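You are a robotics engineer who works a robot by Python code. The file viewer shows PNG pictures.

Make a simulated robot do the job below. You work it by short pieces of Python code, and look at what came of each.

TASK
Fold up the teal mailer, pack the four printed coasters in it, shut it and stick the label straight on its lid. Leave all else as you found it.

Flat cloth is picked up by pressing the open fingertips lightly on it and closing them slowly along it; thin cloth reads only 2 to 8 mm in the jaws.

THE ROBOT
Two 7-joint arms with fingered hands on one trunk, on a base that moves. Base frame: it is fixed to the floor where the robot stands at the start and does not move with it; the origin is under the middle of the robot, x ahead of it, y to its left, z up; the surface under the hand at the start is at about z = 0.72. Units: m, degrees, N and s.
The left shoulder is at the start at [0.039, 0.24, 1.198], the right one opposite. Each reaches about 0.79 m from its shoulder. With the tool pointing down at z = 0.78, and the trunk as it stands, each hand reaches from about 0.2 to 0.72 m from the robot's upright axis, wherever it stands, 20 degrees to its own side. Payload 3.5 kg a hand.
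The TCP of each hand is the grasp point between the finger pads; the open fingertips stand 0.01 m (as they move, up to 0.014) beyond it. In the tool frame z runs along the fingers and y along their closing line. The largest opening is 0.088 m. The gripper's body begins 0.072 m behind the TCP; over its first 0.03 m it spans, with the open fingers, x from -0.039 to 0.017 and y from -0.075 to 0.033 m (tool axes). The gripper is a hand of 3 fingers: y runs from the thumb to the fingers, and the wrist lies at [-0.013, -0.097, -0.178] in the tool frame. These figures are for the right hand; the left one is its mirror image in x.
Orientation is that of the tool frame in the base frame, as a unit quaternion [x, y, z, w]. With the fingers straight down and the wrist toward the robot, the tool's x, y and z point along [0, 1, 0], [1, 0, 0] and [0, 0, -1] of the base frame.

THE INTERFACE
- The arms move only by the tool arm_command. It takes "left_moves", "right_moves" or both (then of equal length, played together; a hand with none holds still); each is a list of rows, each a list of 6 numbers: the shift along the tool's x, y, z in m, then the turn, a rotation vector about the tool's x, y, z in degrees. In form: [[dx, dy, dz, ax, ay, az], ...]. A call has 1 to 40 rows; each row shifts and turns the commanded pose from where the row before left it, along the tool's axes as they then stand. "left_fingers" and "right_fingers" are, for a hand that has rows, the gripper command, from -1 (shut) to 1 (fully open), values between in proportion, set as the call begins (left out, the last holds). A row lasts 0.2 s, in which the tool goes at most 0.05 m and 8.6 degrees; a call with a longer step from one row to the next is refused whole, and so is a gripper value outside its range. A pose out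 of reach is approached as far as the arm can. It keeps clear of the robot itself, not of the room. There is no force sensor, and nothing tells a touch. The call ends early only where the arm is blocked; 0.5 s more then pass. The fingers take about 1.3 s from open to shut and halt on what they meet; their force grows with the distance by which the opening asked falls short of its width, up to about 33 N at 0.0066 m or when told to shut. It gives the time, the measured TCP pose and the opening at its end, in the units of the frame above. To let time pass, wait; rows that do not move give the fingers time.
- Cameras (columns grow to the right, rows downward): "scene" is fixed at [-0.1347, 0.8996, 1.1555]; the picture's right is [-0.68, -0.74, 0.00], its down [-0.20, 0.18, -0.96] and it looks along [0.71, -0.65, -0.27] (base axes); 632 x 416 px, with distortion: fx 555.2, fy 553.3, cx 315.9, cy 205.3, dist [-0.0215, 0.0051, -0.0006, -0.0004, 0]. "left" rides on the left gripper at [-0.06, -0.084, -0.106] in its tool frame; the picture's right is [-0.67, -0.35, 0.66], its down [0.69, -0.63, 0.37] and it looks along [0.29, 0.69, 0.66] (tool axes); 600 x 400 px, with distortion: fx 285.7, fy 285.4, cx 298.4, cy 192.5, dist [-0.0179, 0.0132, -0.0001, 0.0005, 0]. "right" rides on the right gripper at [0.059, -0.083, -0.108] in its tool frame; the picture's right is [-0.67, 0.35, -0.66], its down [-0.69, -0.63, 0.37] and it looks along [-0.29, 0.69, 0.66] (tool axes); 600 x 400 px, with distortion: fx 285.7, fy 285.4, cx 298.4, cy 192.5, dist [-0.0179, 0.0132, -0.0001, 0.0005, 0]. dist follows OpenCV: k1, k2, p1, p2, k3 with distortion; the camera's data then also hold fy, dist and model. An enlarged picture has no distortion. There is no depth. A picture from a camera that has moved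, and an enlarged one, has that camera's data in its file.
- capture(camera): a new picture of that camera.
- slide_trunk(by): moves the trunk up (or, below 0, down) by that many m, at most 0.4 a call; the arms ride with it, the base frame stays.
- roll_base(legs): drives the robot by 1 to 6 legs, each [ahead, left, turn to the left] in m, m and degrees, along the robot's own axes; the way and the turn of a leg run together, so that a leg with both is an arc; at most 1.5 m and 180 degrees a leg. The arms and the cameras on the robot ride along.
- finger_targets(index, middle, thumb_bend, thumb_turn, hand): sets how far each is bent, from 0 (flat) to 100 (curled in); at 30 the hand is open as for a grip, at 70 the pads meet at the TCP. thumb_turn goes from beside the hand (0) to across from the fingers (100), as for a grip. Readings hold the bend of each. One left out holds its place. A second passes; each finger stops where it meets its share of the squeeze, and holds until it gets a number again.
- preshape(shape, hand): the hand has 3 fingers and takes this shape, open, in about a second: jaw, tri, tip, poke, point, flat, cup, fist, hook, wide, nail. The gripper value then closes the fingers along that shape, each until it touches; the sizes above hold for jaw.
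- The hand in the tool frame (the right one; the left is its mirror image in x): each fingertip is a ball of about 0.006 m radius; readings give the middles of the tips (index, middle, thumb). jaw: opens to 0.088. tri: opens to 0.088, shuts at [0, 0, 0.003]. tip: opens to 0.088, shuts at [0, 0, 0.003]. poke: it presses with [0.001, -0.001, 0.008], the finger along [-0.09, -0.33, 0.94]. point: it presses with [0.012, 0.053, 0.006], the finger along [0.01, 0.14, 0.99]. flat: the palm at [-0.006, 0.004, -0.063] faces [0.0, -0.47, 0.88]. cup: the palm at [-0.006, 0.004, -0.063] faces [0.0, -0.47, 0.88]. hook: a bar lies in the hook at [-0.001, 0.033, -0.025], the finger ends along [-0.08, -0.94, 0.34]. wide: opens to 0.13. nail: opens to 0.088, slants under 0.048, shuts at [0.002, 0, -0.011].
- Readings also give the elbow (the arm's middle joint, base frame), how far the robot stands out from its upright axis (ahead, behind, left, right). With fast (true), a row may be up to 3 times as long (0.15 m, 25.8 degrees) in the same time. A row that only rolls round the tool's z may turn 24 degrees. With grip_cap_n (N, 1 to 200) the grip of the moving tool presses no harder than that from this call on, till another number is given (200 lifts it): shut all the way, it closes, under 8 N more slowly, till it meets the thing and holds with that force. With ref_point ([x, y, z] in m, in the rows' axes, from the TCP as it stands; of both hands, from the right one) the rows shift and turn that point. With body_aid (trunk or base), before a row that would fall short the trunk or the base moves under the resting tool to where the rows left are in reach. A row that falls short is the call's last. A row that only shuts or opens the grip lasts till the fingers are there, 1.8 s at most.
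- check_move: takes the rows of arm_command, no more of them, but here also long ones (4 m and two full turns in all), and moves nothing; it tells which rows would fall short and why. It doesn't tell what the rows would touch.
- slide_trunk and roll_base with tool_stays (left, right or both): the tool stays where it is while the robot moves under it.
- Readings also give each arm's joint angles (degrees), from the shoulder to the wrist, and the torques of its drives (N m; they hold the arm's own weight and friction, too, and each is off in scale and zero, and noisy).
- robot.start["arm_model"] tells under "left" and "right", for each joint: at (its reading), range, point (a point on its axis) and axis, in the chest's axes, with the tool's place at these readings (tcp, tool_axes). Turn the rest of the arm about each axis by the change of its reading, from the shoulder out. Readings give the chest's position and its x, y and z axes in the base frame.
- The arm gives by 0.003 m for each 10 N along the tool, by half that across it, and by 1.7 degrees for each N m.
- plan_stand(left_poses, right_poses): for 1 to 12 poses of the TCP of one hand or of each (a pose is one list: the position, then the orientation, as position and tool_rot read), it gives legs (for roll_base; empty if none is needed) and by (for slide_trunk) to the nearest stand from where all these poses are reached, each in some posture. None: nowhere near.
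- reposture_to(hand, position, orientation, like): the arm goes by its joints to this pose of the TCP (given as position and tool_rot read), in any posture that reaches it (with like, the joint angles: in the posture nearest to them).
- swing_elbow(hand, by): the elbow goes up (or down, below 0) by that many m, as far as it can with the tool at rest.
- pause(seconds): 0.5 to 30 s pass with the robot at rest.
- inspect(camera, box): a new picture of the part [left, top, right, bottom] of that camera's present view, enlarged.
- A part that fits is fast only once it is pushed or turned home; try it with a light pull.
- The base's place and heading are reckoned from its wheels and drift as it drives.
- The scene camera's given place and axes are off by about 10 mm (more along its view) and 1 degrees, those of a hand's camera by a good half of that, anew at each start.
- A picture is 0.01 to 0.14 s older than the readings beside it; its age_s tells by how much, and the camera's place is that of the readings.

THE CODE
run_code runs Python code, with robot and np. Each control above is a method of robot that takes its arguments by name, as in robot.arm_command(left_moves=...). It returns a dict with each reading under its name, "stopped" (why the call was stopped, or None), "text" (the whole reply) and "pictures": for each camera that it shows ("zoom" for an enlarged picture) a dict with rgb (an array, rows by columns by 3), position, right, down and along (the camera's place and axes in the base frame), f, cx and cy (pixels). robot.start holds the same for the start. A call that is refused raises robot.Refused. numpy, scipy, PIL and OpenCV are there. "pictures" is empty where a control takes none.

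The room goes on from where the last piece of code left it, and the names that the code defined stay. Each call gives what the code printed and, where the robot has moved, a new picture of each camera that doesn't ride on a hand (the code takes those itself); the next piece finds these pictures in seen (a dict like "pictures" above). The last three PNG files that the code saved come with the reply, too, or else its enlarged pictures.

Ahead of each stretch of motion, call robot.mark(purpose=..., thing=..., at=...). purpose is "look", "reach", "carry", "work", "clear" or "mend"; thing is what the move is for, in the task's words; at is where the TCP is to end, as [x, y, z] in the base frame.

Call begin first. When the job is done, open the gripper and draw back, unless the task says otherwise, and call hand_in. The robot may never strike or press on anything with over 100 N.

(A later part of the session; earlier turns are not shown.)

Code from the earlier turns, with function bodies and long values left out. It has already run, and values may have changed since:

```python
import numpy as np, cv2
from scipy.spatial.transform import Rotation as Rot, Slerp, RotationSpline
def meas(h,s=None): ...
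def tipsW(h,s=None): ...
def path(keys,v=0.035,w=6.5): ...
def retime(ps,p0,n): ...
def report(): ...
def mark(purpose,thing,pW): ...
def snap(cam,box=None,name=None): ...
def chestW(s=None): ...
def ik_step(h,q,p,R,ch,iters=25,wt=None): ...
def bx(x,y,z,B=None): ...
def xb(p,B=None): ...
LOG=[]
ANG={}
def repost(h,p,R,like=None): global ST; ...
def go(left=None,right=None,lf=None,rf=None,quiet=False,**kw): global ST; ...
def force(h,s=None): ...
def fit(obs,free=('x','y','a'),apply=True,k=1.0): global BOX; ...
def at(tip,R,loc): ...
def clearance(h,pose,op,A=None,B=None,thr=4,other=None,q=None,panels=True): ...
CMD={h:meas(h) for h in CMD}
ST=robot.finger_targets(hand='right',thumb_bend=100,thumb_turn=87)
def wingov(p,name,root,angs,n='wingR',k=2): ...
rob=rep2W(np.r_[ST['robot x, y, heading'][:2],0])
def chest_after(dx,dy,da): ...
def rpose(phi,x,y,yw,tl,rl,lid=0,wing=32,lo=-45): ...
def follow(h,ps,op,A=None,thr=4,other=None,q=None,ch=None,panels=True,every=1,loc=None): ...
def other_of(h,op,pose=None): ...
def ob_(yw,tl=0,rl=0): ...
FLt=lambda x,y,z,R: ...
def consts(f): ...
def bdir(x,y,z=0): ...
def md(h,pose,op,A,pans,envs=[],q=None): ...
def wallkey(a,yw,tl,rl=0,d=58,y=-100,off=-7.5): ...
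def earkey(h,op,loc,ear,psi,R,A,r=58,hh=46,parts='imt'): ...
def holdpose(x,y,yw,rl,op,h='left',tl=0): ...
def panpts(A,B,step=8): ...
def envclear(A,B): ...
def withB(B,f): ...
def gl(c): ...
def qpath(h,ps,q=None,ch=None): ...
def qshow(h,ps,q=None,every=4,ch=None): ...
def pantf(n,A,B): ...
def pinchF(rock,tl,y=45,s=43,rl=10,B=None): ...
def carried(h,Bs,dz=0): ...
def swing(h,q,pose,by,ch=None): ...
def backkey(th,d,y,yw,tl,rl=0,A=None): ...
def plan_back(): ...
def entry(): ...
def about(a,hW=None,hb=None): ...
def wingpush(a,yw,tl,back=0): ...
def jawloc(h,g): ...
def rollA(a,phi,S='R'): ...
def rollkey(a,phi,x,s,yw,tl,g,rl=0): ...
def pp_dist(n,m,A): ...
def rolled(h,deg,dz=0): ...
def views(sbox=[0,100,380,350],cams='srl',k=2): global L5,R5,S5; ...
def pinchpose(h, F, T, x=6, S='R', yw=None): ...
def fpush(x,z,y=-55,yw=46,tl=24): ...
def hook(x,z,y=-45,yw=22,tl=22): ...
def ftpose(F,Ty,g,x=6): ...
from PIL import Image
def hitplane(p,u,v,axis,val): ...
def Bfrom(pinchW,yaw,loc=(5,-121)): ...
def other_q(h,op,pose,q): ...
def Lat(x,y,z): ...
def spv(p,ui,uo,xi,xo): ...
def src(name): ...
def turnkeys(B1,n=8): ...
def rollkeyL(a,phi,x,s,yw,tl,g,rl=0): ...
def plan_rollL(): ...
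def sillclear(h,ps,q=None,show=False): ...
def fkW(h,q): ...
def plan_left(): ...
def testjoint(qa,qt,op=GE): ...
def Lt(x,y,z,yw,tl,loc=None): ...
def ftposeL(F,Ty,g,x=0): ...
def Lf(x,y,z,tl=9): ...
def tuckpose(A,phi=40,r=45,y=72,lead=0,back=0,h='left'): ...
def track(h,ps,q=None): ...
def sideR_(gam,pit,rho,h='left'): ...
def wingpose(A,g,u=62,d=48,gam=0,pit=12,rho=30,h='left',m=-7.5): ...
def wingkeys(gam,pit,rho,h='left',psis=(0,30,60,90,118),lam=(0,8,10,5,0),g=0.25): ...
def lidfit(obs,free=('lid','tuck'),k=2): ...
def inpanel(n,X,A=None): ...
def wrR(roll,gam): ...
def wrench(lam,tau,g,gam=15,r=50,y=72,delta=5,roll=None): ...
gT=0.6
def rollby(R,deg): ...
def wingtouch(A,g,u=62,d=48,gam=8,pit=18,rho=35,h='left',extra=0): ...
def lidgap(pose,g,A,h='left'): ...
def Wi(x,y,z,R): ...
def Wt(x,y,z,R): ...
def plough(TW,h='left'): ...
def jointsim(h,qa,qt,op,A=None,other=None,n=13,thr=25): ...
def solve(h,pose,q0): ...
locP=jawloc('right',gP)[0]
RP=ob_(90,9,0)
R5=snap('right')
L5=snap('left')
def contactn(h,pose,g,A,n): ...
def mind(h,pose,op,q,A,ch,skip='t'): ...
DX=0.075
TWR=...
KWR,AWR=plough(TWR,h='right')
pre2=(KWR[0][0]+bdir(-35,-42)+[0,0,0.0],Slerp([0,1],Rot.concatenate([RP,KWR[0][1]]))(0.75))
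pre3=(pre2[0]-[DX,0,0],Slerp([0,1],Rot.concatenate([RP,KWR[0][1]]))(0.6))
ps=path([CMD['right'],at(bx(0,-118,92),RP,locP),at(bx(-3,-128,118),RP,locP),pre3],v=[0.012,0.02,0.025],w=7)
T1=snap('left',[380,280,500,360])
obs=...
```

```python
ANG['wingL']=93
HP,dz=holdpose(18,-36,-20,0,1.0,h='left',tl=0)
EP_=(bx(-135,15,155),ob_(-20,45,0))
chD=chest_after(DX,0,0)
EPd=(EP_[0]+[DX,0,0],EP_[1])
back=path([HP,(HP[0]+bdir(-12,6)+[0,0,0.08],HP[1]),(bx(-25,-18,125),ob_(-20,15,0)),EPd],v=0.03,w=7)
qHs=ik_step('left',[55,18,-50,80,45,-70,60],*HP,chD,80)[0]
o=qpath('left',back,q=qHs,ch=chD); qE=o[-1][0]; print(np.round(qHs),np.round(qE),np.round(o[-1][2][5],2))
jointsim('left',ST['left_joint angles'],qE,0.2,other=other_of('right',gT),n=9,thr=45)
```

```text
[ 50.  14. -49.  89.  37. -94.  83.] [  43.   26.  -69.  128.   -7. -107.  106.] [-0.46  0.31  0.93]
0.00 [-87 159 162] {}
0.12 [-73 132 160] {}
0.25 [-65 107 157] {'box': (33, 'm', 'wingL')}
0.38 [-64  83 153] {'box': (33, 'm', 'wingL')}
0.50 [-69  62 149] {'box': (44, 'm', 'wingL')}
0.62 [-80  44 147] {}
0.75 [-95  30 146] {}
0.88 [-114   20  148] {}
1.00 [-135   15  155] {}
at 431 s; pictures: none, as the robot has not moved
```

```python
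mark('reach','teal mailer (floor, to hold it)',EP_[0])
repost('left',*EP_,like=qE)
views(cams='sl')
T1=snap('left'); print(ST['stands out'])
```

```text
None {}
left W [-0.3482  0.2634  0.8761] err mm [ 0.4 -1.2  0.5] rot [ 0.1 -0.  -0.1] gap 0.0534 bend [46.0, 46.0, 46.0, 99.0] q [  46   27  -71  128   -4 -111  110] elbow [-0.52  0.59  0.88]
right W [-0.1831  0.0643  0.8774] err mm [-0.8 -1.2  0.5] rot [-0.1  0.   0.3] gap 0.0724 bend [38.0, 38.0, 37.0, 98.0] q [ 44  44 -16  73 136 -66 -38] elbow [-0.53 -0.15  0.93]
[0.652, 0.236, 0.382, 0.492]
at 433 s; pictures: scene, o1.png, o3.png
```

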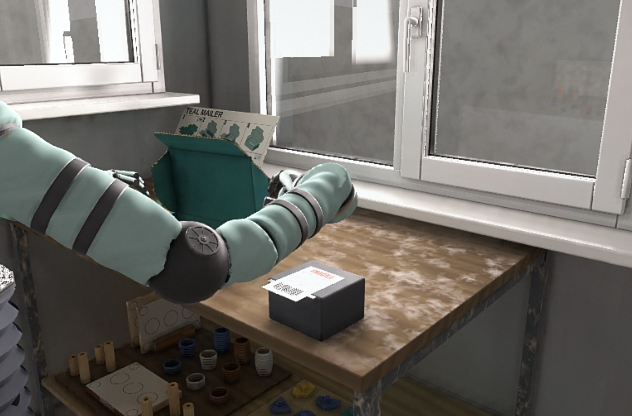

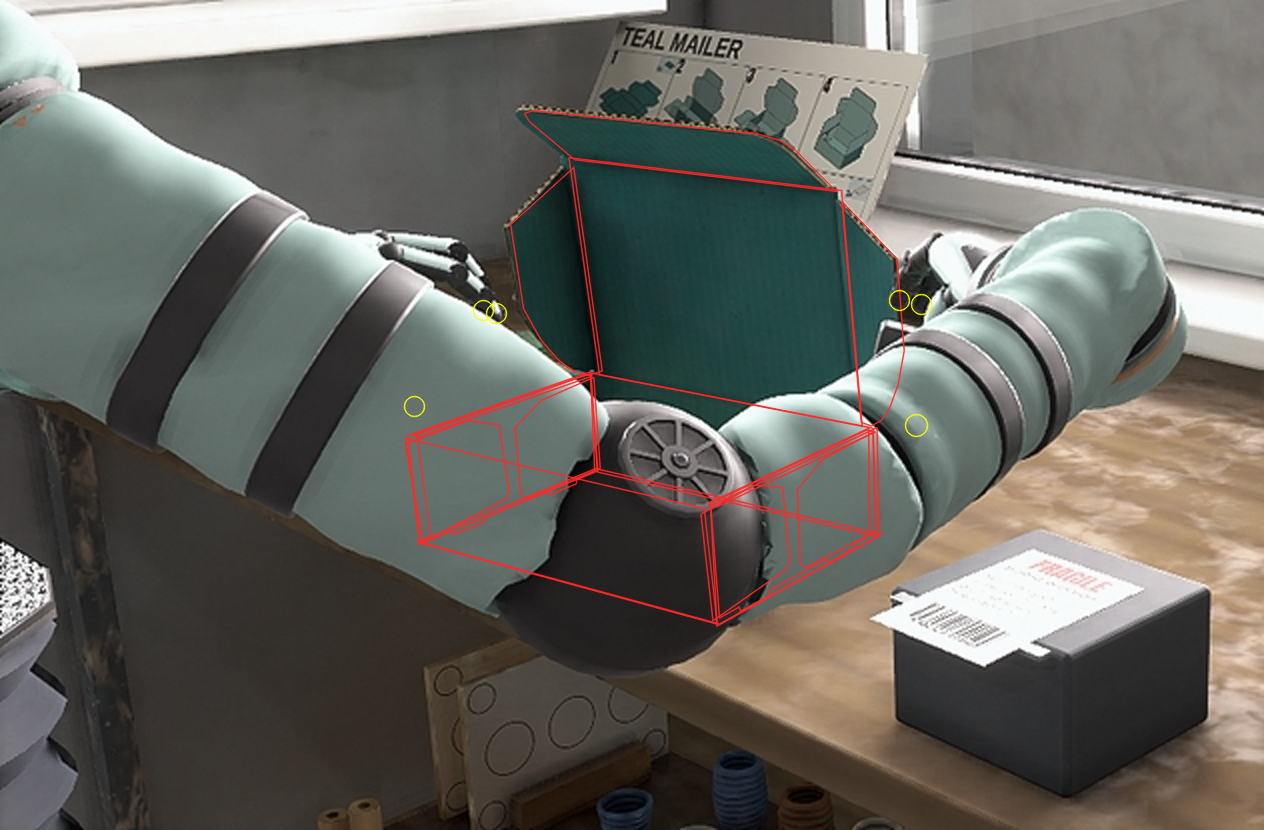

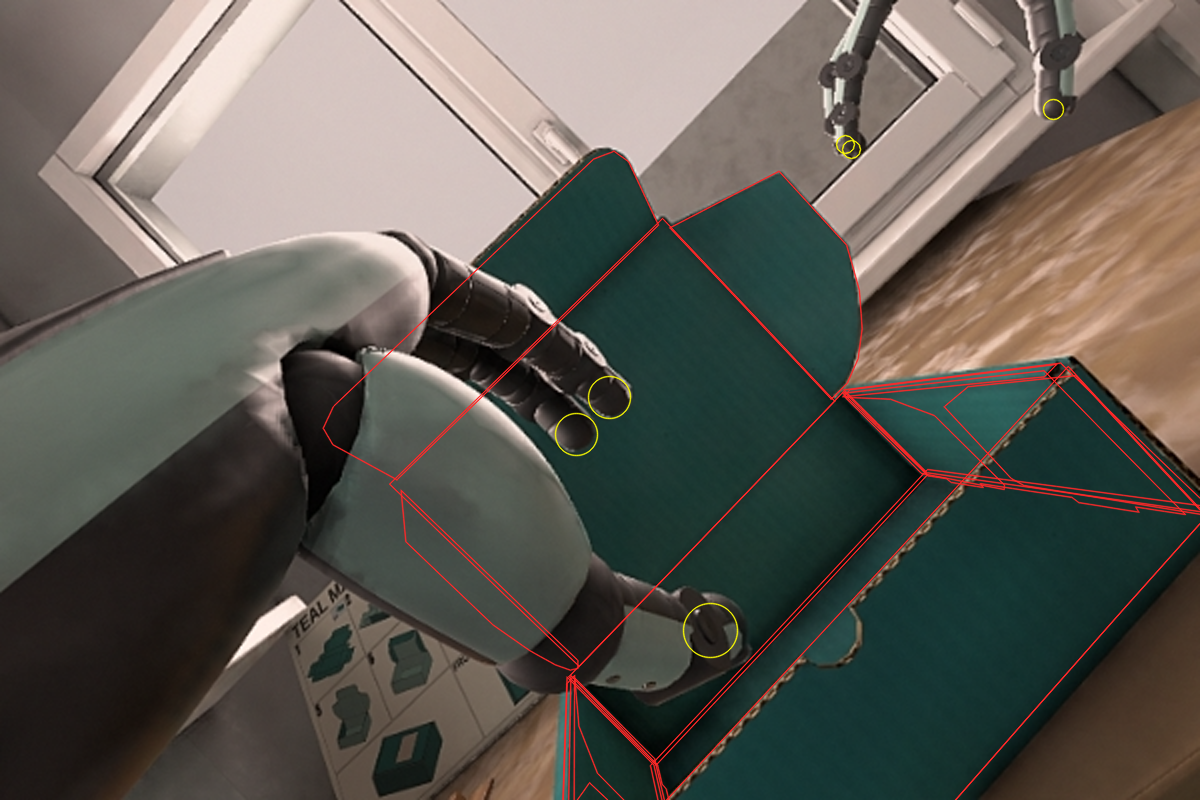

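```python
for s in (0.03,0.06,0.075,0.085):
    print(s,[clearance(h,(meas(h)[0]+[s,0,0],meas(h)[1]),g,thr=20) for h,g in (('left',0.2),('right',gT))])
print([k for k in ST.keys()])
print(rob, chestW()[1].apply([1,0,0]))
```

```text
0.03 ['', 'i0-wingR:20']
0.06 ['', '']
0.075 ['', '']
0.085 ['', '']
['stopped', 'text', 'time', 'left_position', 'left_tool_rot', 'left_finger_gap', 'left_shape', 'left_bend', 'left_fingertips', 'left_joint angles', 'left_joint torques', 'left_elbow', 'right_position', 'right_tool_rot', 'right_finger_gap', 'right_shape', 'right_bend', 'right_fingertips', 'right_joint angles', 'right_joint torques', 'right_elbow', 'trunk travel left (down, up)', 'robot x, y, heading', 'stands out', 'chest position', 'chest axes', 'pictures']
[-0.79210479  0.2660751   0.        ] [ 0.98103287 -0.00323567 -0.19381442]
at 433 s; pictures: none, as the robot has not moved
```

```python
b0={h:meas(h)[0].copy() for h in ('left','right')}; print(ST['robot x, y, heading'])
mark('reach','right lid wing of the teal mailer',b0['right']+[DX,0,0])
r=robot.roll_base(legs=[[DX,0,0]]); ST=r; LOG.append(r); print(r['stopped'],r['robot x, y, heading'],{k:v for k,v in r.items() if k not in robot.start})
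for h in ('left','right'):
    CMD[h]=meas(h); print(h,np.round(meas(h)[0]-b0[h],4))
rob=rob+[DX,0,0]
report(); views()
```

```text
[0.7629, 0.9401, -83.3]
None [0.774, 0.8608, -83.2] {}
left [ 0.0734 -0.0002 -0.001 ]
right [ 0.0745 -0.0013 -0.0004]
left W [-0.2747  0.2632  0.8751] err mm [0. 0. 0.] rot [0. 0. 0.] gap 0.0534 bend [46.0, 46.0, 46.0, 99.0] q [  46   27  -71  128   -4 -111  110] elbow [-0.45  0.59  0.87]
right W [-0.1086  0.063   0.877 ] err mm [0. 0. 0.] rot [0. 0. 0.] gap 0.0724 bend [38.0, 38.0, 37.0, 98.0] q [ 43  45 -16  73 136 -66 -38] elbow [-0.45 -0.15  0.93]
at 435 s; pictures: scene, o1.png, o2.png, o3.png
```

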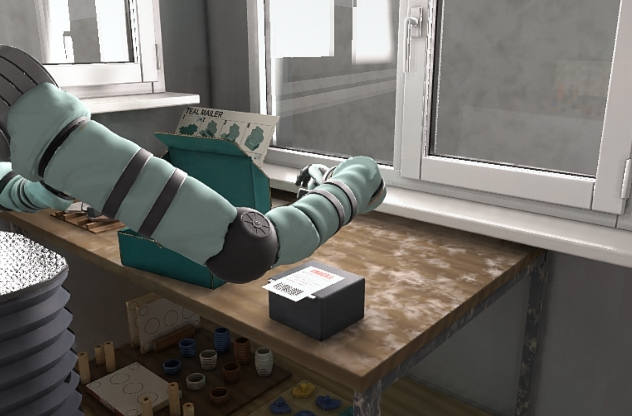

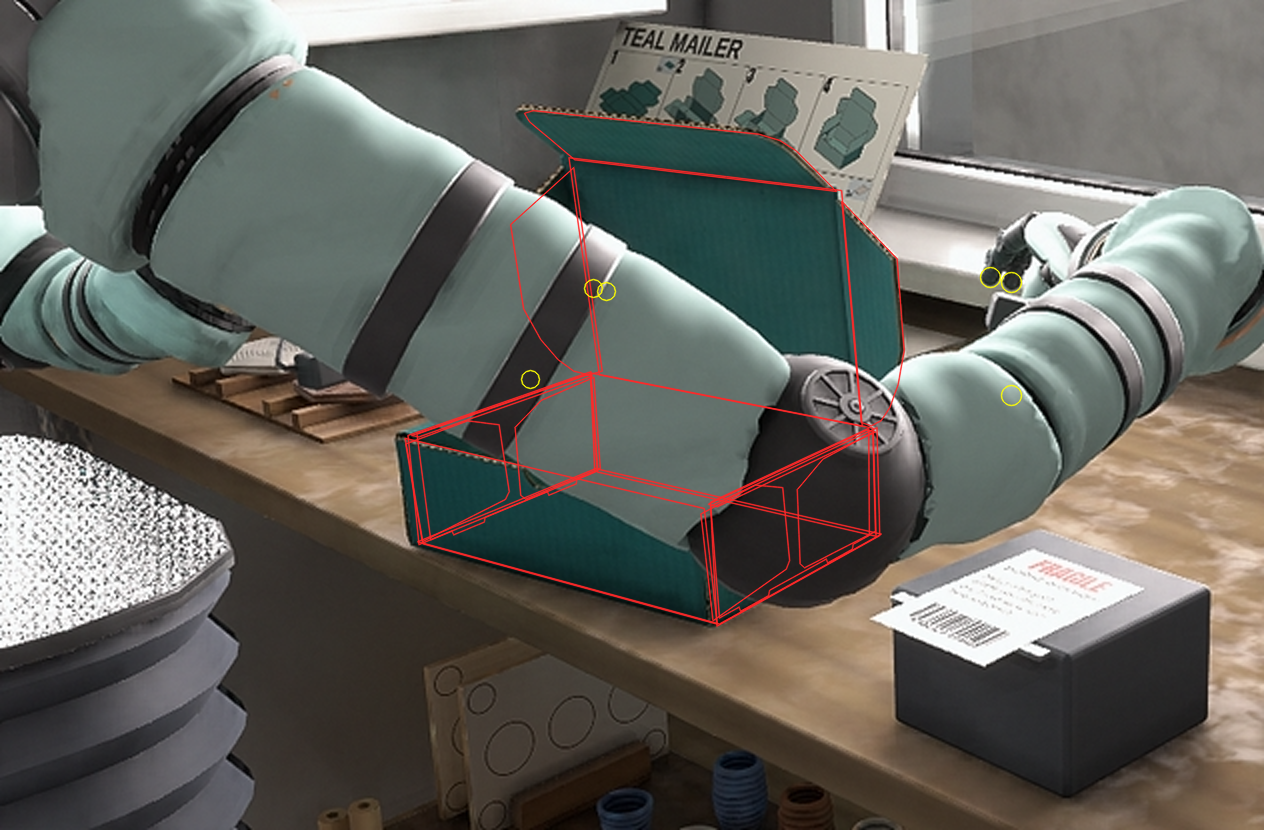

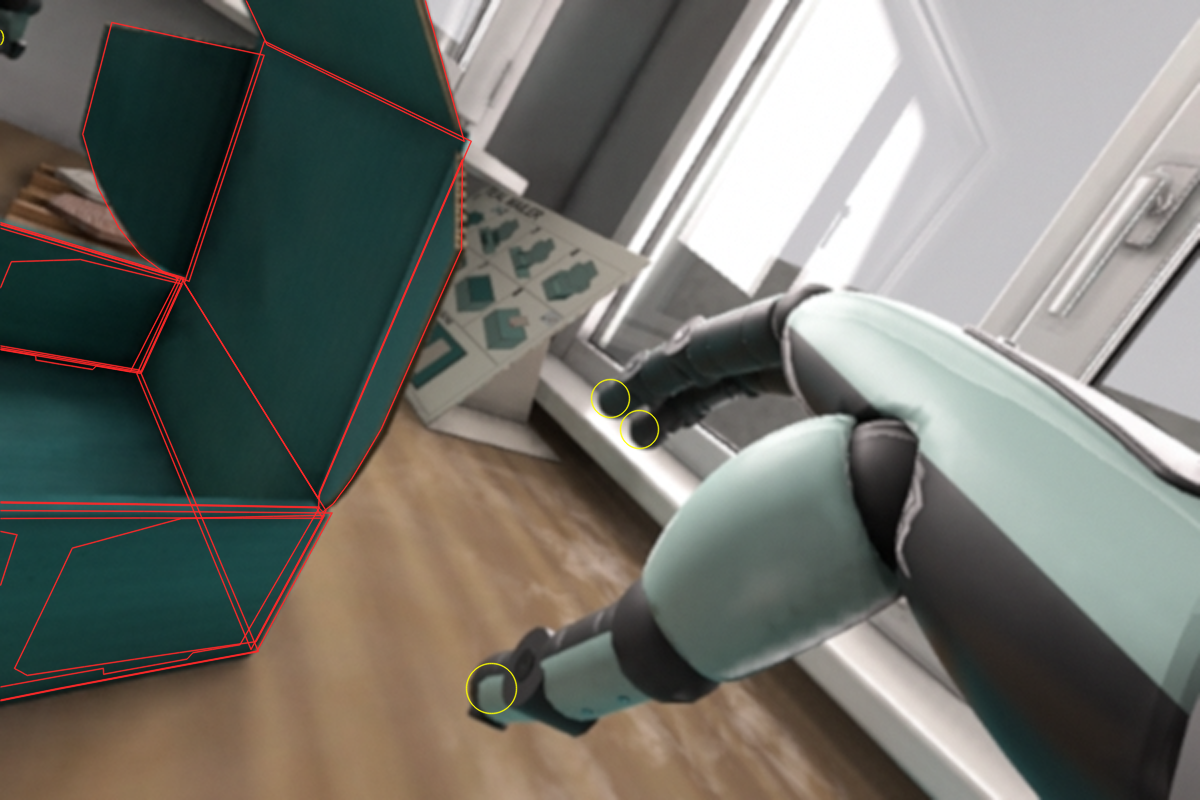

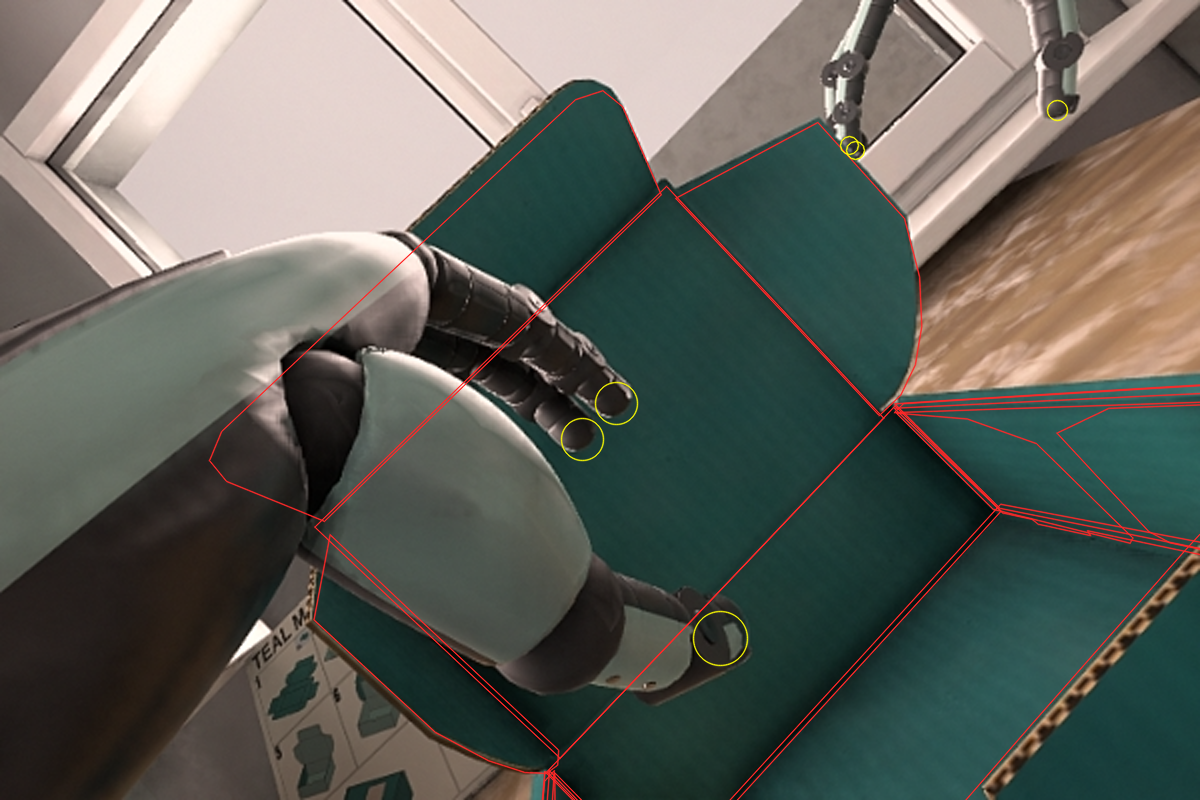

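```python
ANG['wingR']=24.5
HP,dz=holdpose(18,-36,-20,0,1.0,h='left',tl=0)
HPd=(HP[0]-[0,0,0.014],HP[1])
KLh=[CMD['left'],(bx(-22,-18,118),ob_(-20,17,0)),(HP[0]+bdir(-8,4)+[0,0,0.055],ob_(-20,3,0)),(HP[0]+[0,0,0.004],HP[1]),HPd]
psl=path(KLh,v=[0.03,0.025,0.018,0.005],w=7); print(len(psl))
qLh=follow('left',psl,0.9,thr=8)
TWR=[(24,5,55,46,41,48,30),(42,11,55,46,39,48,30),(62,10,56,47,27,42,26),(90,7,58,48,10,34,22),(115,2,60,48,0,28,20),(135,-2,62,48,-3,27,18)]
KWR,AWR=plough(TWR,h='right')
pre=(KWR[0][0]+bdir(5,-16),KWR[0][1])
psr=path([CMD['right'],(KWR[0][0]+bdir(2,-32),Slerp([0,1],Rot.concatenate([CMD['right'][1],KWR[0][1]]))(0.7)),pre],v=0.015,w=5); print(len(psr))
othL=other_q('left',1.0,HP,qLh)
qr=follow('right',psr,gT,thr=15,other=othL)
psB=path([pre]+KWR,v=0.009,w=5)
follow('right',psB,gT,q=qr,panels=False,other=othL,every=2)
print([mind('right',k,gT,q_[0],a,chestW()) for k,a,q_ in zip(KWR,AWR,qpath('right',KWR,q=qr))])
CD=snap('right',[195,80,335,220]); Image.fromarray(CD['rgb']).resize((CD['rgb'].shape[1]*2,CD['rgb'].shape[0]*2),Image.BICUBIC).save('o1.png')
```

```text
15
0 [-56  -4 152] [  46   26  -67  128    5 -111  107]  
1 [-48  -7 146] [  46   25  -62  127   13 -111  104]  
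2 [-40 -10 138] [  47   24  -59  124   20 -112  102]  
3 [-31 -14 128] [  48   22  -56  121   27 -112  100]  
4 [-22 -18 118] [  49   21  -53  117   32 -111   98]  
5 [-10 -23 104] [  51   20  -51  111   38 -110   96]  
6 [  2 -28  85] [  53   19  -50  105   42 -107   93]  
7 [ 10 -32  67] [  54   18  -50   99   44 -104   91]  
8 [ 14 -34  48] [  54   18  -52   95   43 -100   89]  m9-back:6 m11-lid:5
9 [ 17 -35  29] [ 54  18 -53  92  42 -96  88]  m11-back:2 m11-lid:7
10 [ 18 -36  16] [ 54  17 -54  90  41 -94  87]  t0-base:6 i0-base:5 i-table:8 m0-base:4 m11-back:1 m-table:7
11 [ 18 -36   9] [ 53  17 -54  89  40 -92  87]  t0-base:-1 t-table:2 i0-base:-2 i-table:1 m0-base:-3 m11-back:1 m-table:0
12 [ 18 -36   3] [ 53  17 -55  88  39 -91  87]  t0-base:-6 t-table:-4 i0-base:-6 i-table:-5 m0-base:-6 m11-back:1 m-table:-6
13 [ 18 -36  -1] [ 53  17 -55  87  39 -90  87]  t1-base:-6 t-table:-6 i2-base:-6 i-table:-6 m2-base:-6 m11-back:1 m-table:-6
14 [ 18 -36  -2] [ 53  17 -55  87  38 -90  87]  t1-base:-6 t-table:-6 i2-base:-6 i-table:-6 m2-base:-6 m11-back:1 m-table:-6
9
0 [  71 -224  156] [ 43  43 -16  73 133 -61 -38]  
1 [  79 -219  156] [ 42  41 -16  74 131 -56 -37]  
2 [  87 -214  156] [ 41  40 -15  75 129 -51 -36]  
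3 [  93 -209  156] [ 40  39 -16  77 126 -45 -35]  
4 [  97 -203  156] [ 39  38 -16  79 123 -39 -33]  
5 [  99 -198  156] [ 38  37 -17  81 120 -33 -31]  
6 [ 100 -192  156] [ 37  37 -18  83 116 -27 -29]  
7 [ 101 -187  156] [ 36  37 -21  85 112 -20 -25]  
8 [ 102 -182  156] [ 36  39 -24  87 107 -13 -21]  t5-wingR:15
0 [ 101 -172  156] [ 37  40 -28  89 105  -9 -18]  
2 [  90 -163  155] [ 38  44 -34  92 101  -2 -14]  
4 [  74 -157  151] [ 34  43 -30  94 102  -6 -16]  
6 [  67 -149  149] [ 31  35 -20  91 114 -23 -24]  
8 [  62 -139  148] [ 32  32 -17  86 125 -35 -25]  
10 [  59 -125  148] [ 35  31 -18  81 132 -44 -23]  
12 [  62 -109  149] [ 40  31 -20  75 138 -51 -19]  
14 [ 68 -92 152] [ 44  30 -23  70 141 -57 -16]  
16 [ 75 -80 154] [ 47  27 -23  66 143 -60 -15]  
17 [ 79 -76 156] [ 48  26 -23  64 144 -61 -16]  
[((50, 'fore', 'label'), (37, 'palm', 'wingR')), ((45, 'fore', 'label'), (41, 'palm', 'wingR')), ((27, 'fore', 'label'), (38, 'i', 'wingR')), ((25, 'fore', 'label'), (15, 'i', 'lid')), ((34, 'fore', 'label'), (10, 'i', 'lid')), ((38, 'fore', 'disp'), (12, 'i', 'lid'))]
at 435 s; pictures: o1.png
```

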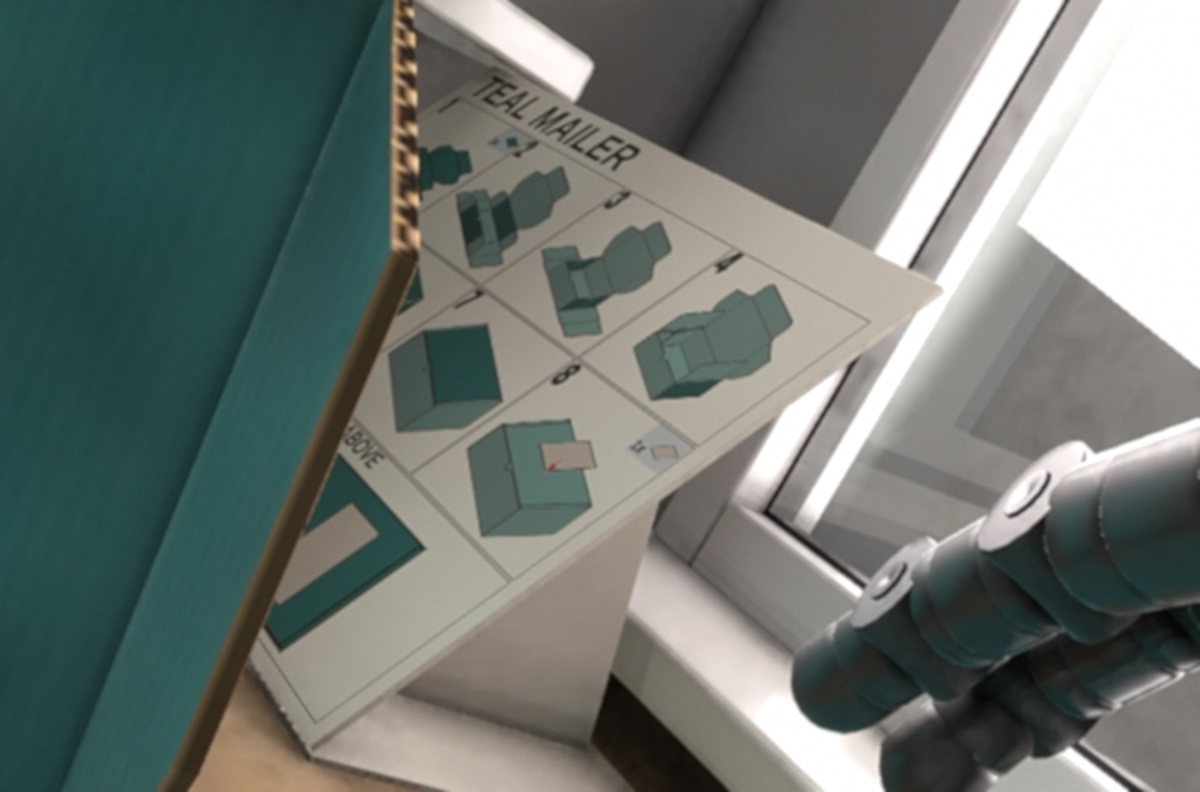

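```python
HP,dz=holdpose(15.5,-36,-20,0,1.0,h='left',tl=0)
HPd=(HP[0]-[0,0,0.014],HP[1])
KLh=[CMD['left'],(bx(-24,-18,118),ob_(-20,17,0)),(HP[0]+bdir(-8,4)+[0,0,0.055],ob_(-20,3,0)),(HP[0]+[0,0,0.004],HP[1]),HPd]
psl=path(KLh,v=[0.03,0.025,0.018,0.005],w=7)
mark('reach','teal mailer (floor, to hold it) and its right lid wing',HP[0])
go(left=psl,right=retime(psr,CMD['right'],len(psl)),lf=1.0)
print(force('left')[0],force('right')[0],np.round(xb(tipsW('left'))))
views(cams='rl')
T1=snap('left',[330,0,600,180]); Image.fromarray(T1['rgb']).resize((1200,800),Image.BICUBIC).save('o1.png')
```

```text
left W [-0.191   0.2426  0.7298] err mm [ 0.1 -1.4 11.2] rot [-0.  -2.  -0.1] gap 0.0866 bend [31.0, 30.0, 33.0, 97.0] q [ 53  17 -55  89  37 -92  88] elbow [-0.42  0.53  0.89]
right W [-0.076   0.1188  0.8783] err mm [1.6 1.  1.7] rot [ 0.1  0.3 -0. ] gap 0.0724 bend [38.0, 38.0, 37.0, 98.0] q [ 36  39 -24  87 107 -13 -19] elbow [-0.48 -0.13  0.89]
[-5.2  5.  27.5] [-0.2  1.4  0.6] [[ 60. -58.   8.]
 [ 66. -45.   8.]
 [-33. -20.   6.]]
at 439 s; pictures: scene, o2.png, o3.png, o1.png
```

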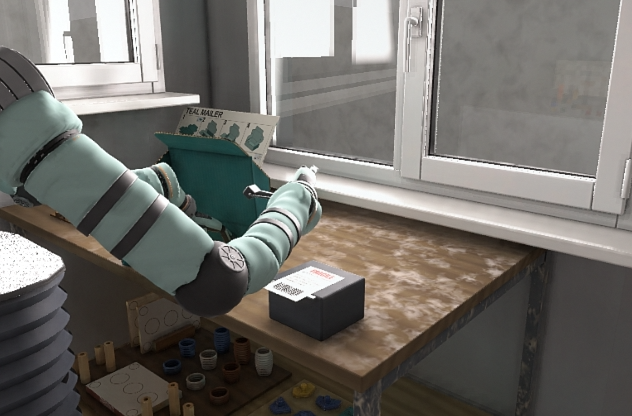

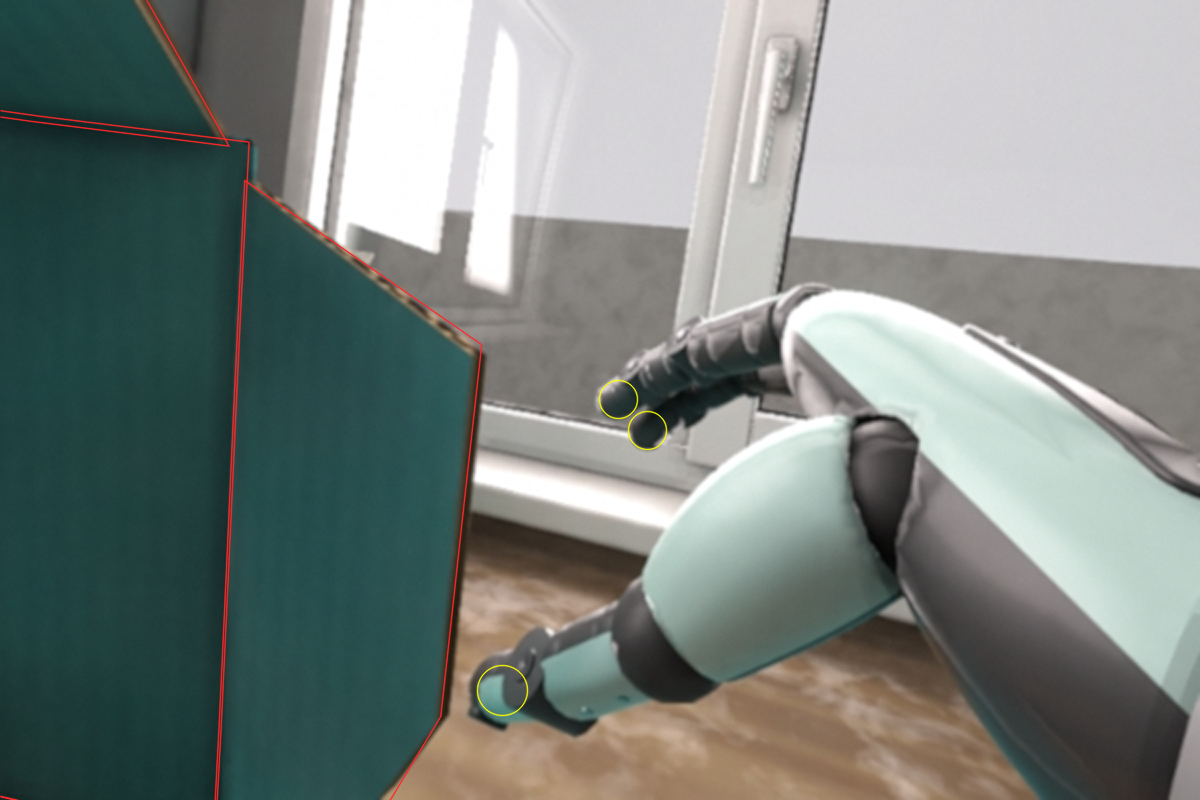

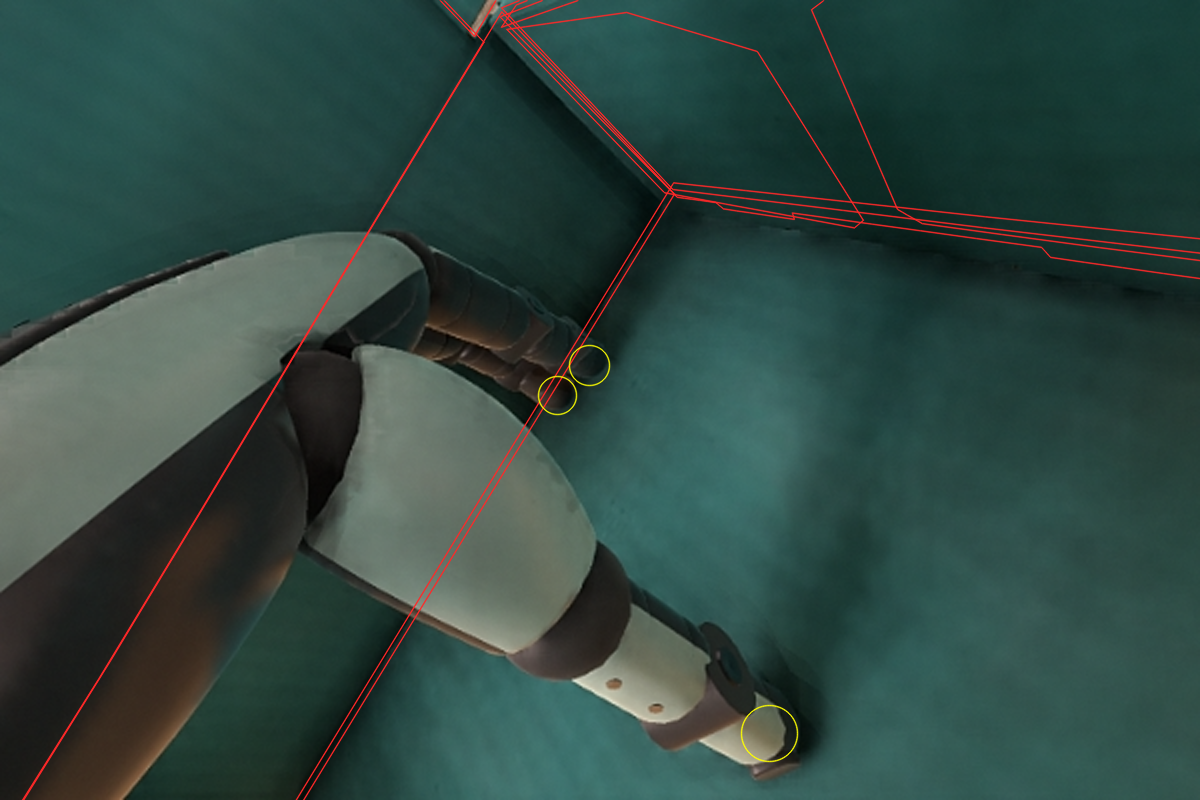

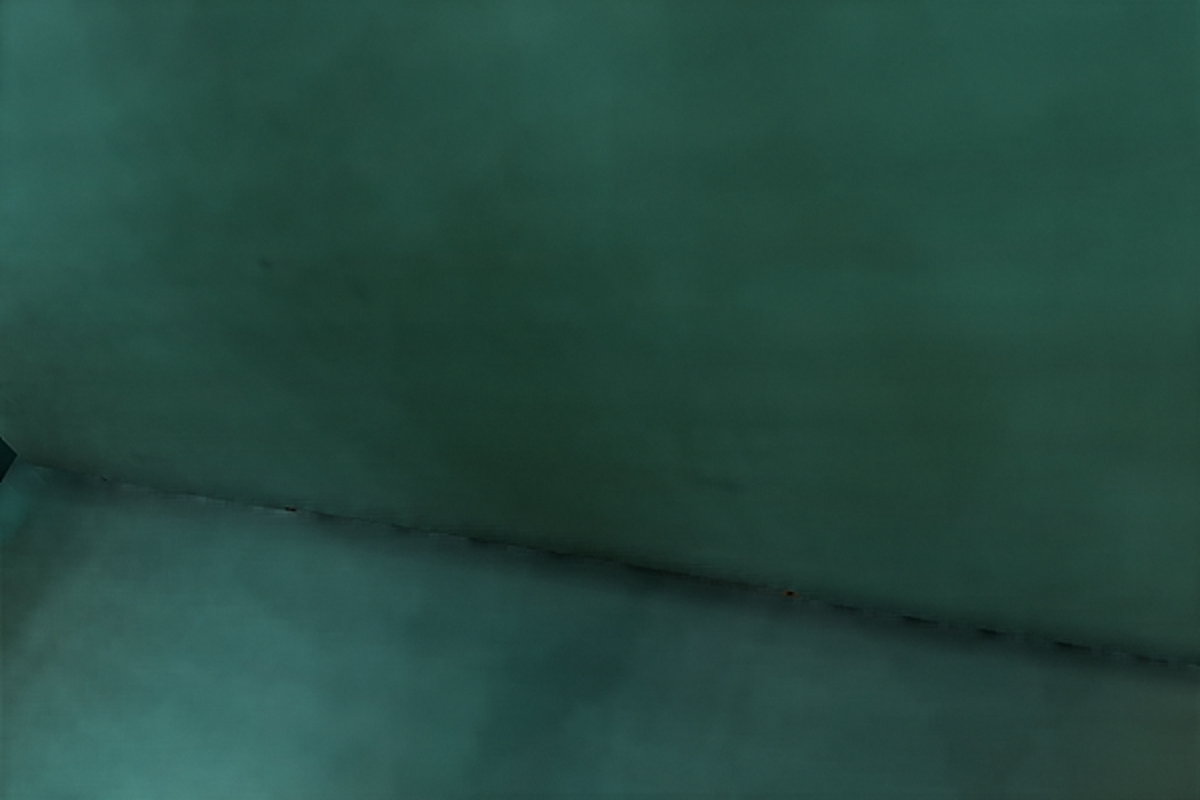

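```python
psB=path([CMD['right']]+KWR,v=0.009,w=5)
idx=[int(np.argmin([np.linalg.norm(p[0]-k[0]) for p in psB])) for k in KWR]; print(len(psB),idx)
mark('work','right lid wing of the teal mailer',KWR[-1][0])
go(right=psB[:idx[2]+1])
print(force('left')[0],force('right')[0], mind('right',meas('right'),gT,ST['right_joint angles'],AWR[2],chestW()))
ANG.update(wingR=62,lid=10)
views()
```

```text
18 [1, 4, 7, 11, 14, 17]
left W [-0.191   0.2428  0.7302] err mm [ 0.  -1.2 11.6] rot [-0.1 -1.6 -0.1] gap 0.0778 bend [31.0, 30.0, 38.0, 97.0] q [ 53  16 -55  89  37 -92  88] elbow [-0.42  0.53  0.89]
right W [-0.1192  0.1479  0.8715] err mm [2.4 0.7 2.3] rot [ 0.1 -0.5 -0.1] gap 0.0712 bend [38.0, 38.0, 38.0, 99.0] q [ 32  33 -17  88 121 -30 -25] elbow [-0.5  -0.11  0.87]
[-6.1  5.6 27.5] [ 1.9 -0.5  1.1] ((31, 'fore', 'label'), (40, 'i', 'lid'))
at 443 s; pictures: scene, o1.png, o2.png, o3.png
```

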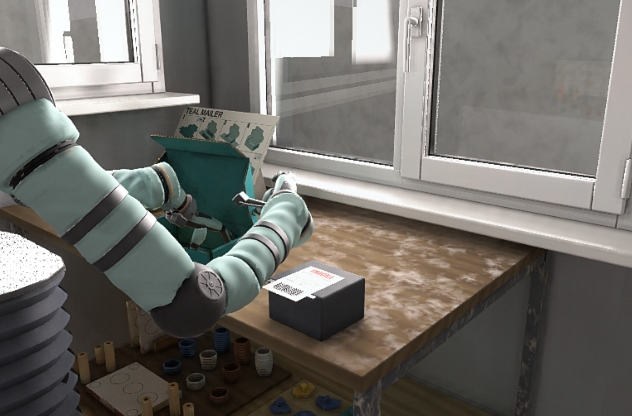

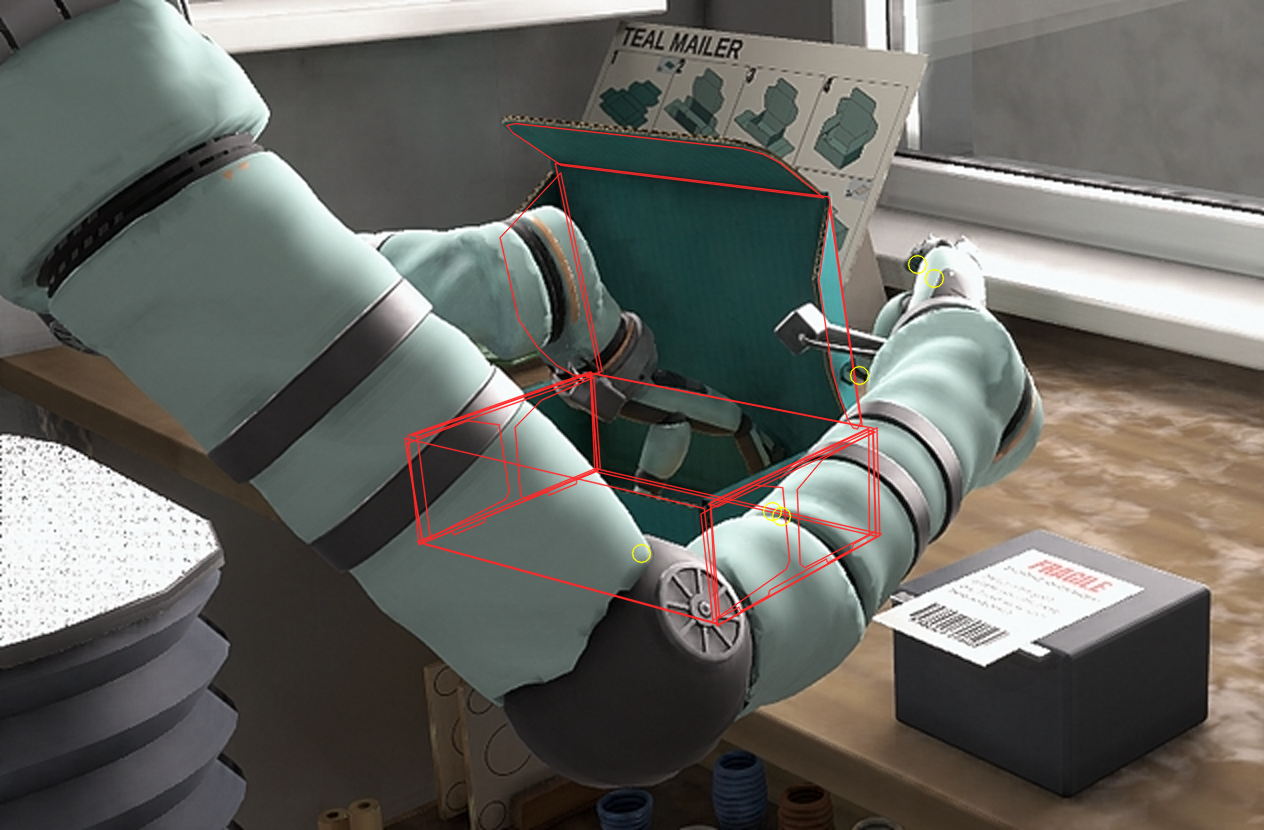

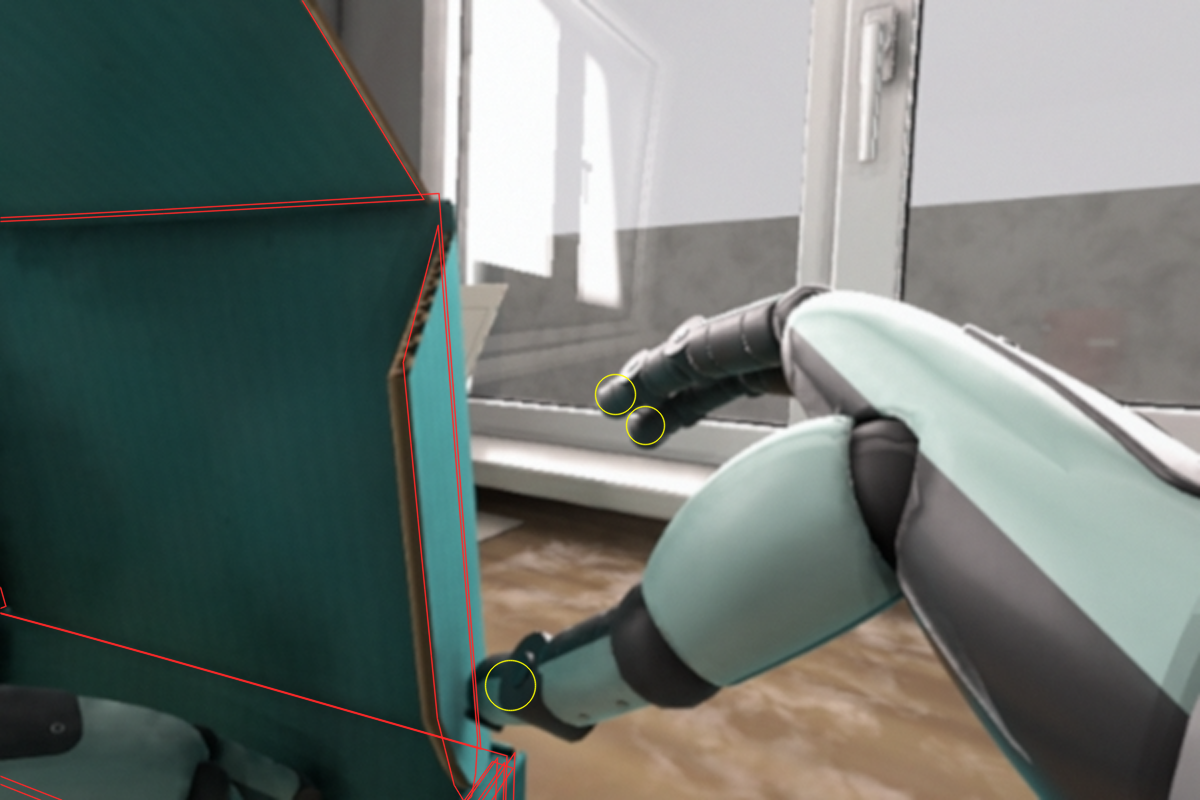

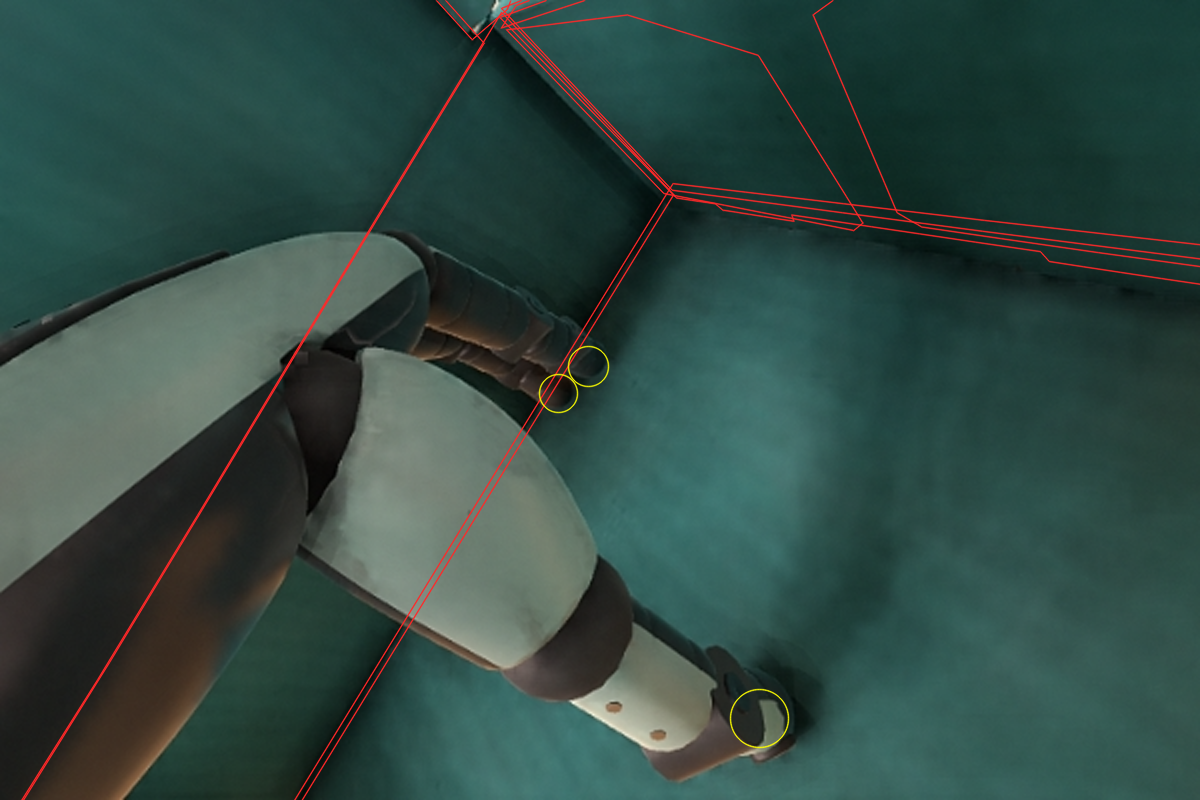

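```python
go(right=psB[idx[2]+1:])
print(force('left')[0],force('right')[0], mind('right',meas('right'),gT,ST['right_joint angles'],AWR[-1],chestW()),np.round(xb(tipsW('right'))))
ANG.update(wingR=135,lid=-1)
views()
```

```text
left W [-0.1906  0.2425  0.73  ] err mm [ 0.5 -1.4 11.4] rot [-0.1 -1.4  0.1] gap 0.0778 bend [31.0, 30.0, 38.0, 97.0] q [ 53  16 -54  89  38 -92  88] elbow [-0.42  0.53  0.89]
right W [-0.1193  0.2182  0.879 ] err mm [1.2 1.1 2.3] rot [-0.   0.1  0.4] gap 0.0719 bend [38.0, 38.0, 37.0, 98.0] q [ 48  26 -22  63 143 -62 -15] elbow [-0.43 -0.06  0.9 ]
[-4.5  4.3 26.3] [-2.1 -2.  -0. ] ((39, 'fore', 'disp'), (13, 'i', 'lid')) [[115. -63. 180.]
 [122. -66. 168.]
 [ 42. -81. 140.]]
at 449 s; pictures: scene, o1.png, o2.png, o3.png
```

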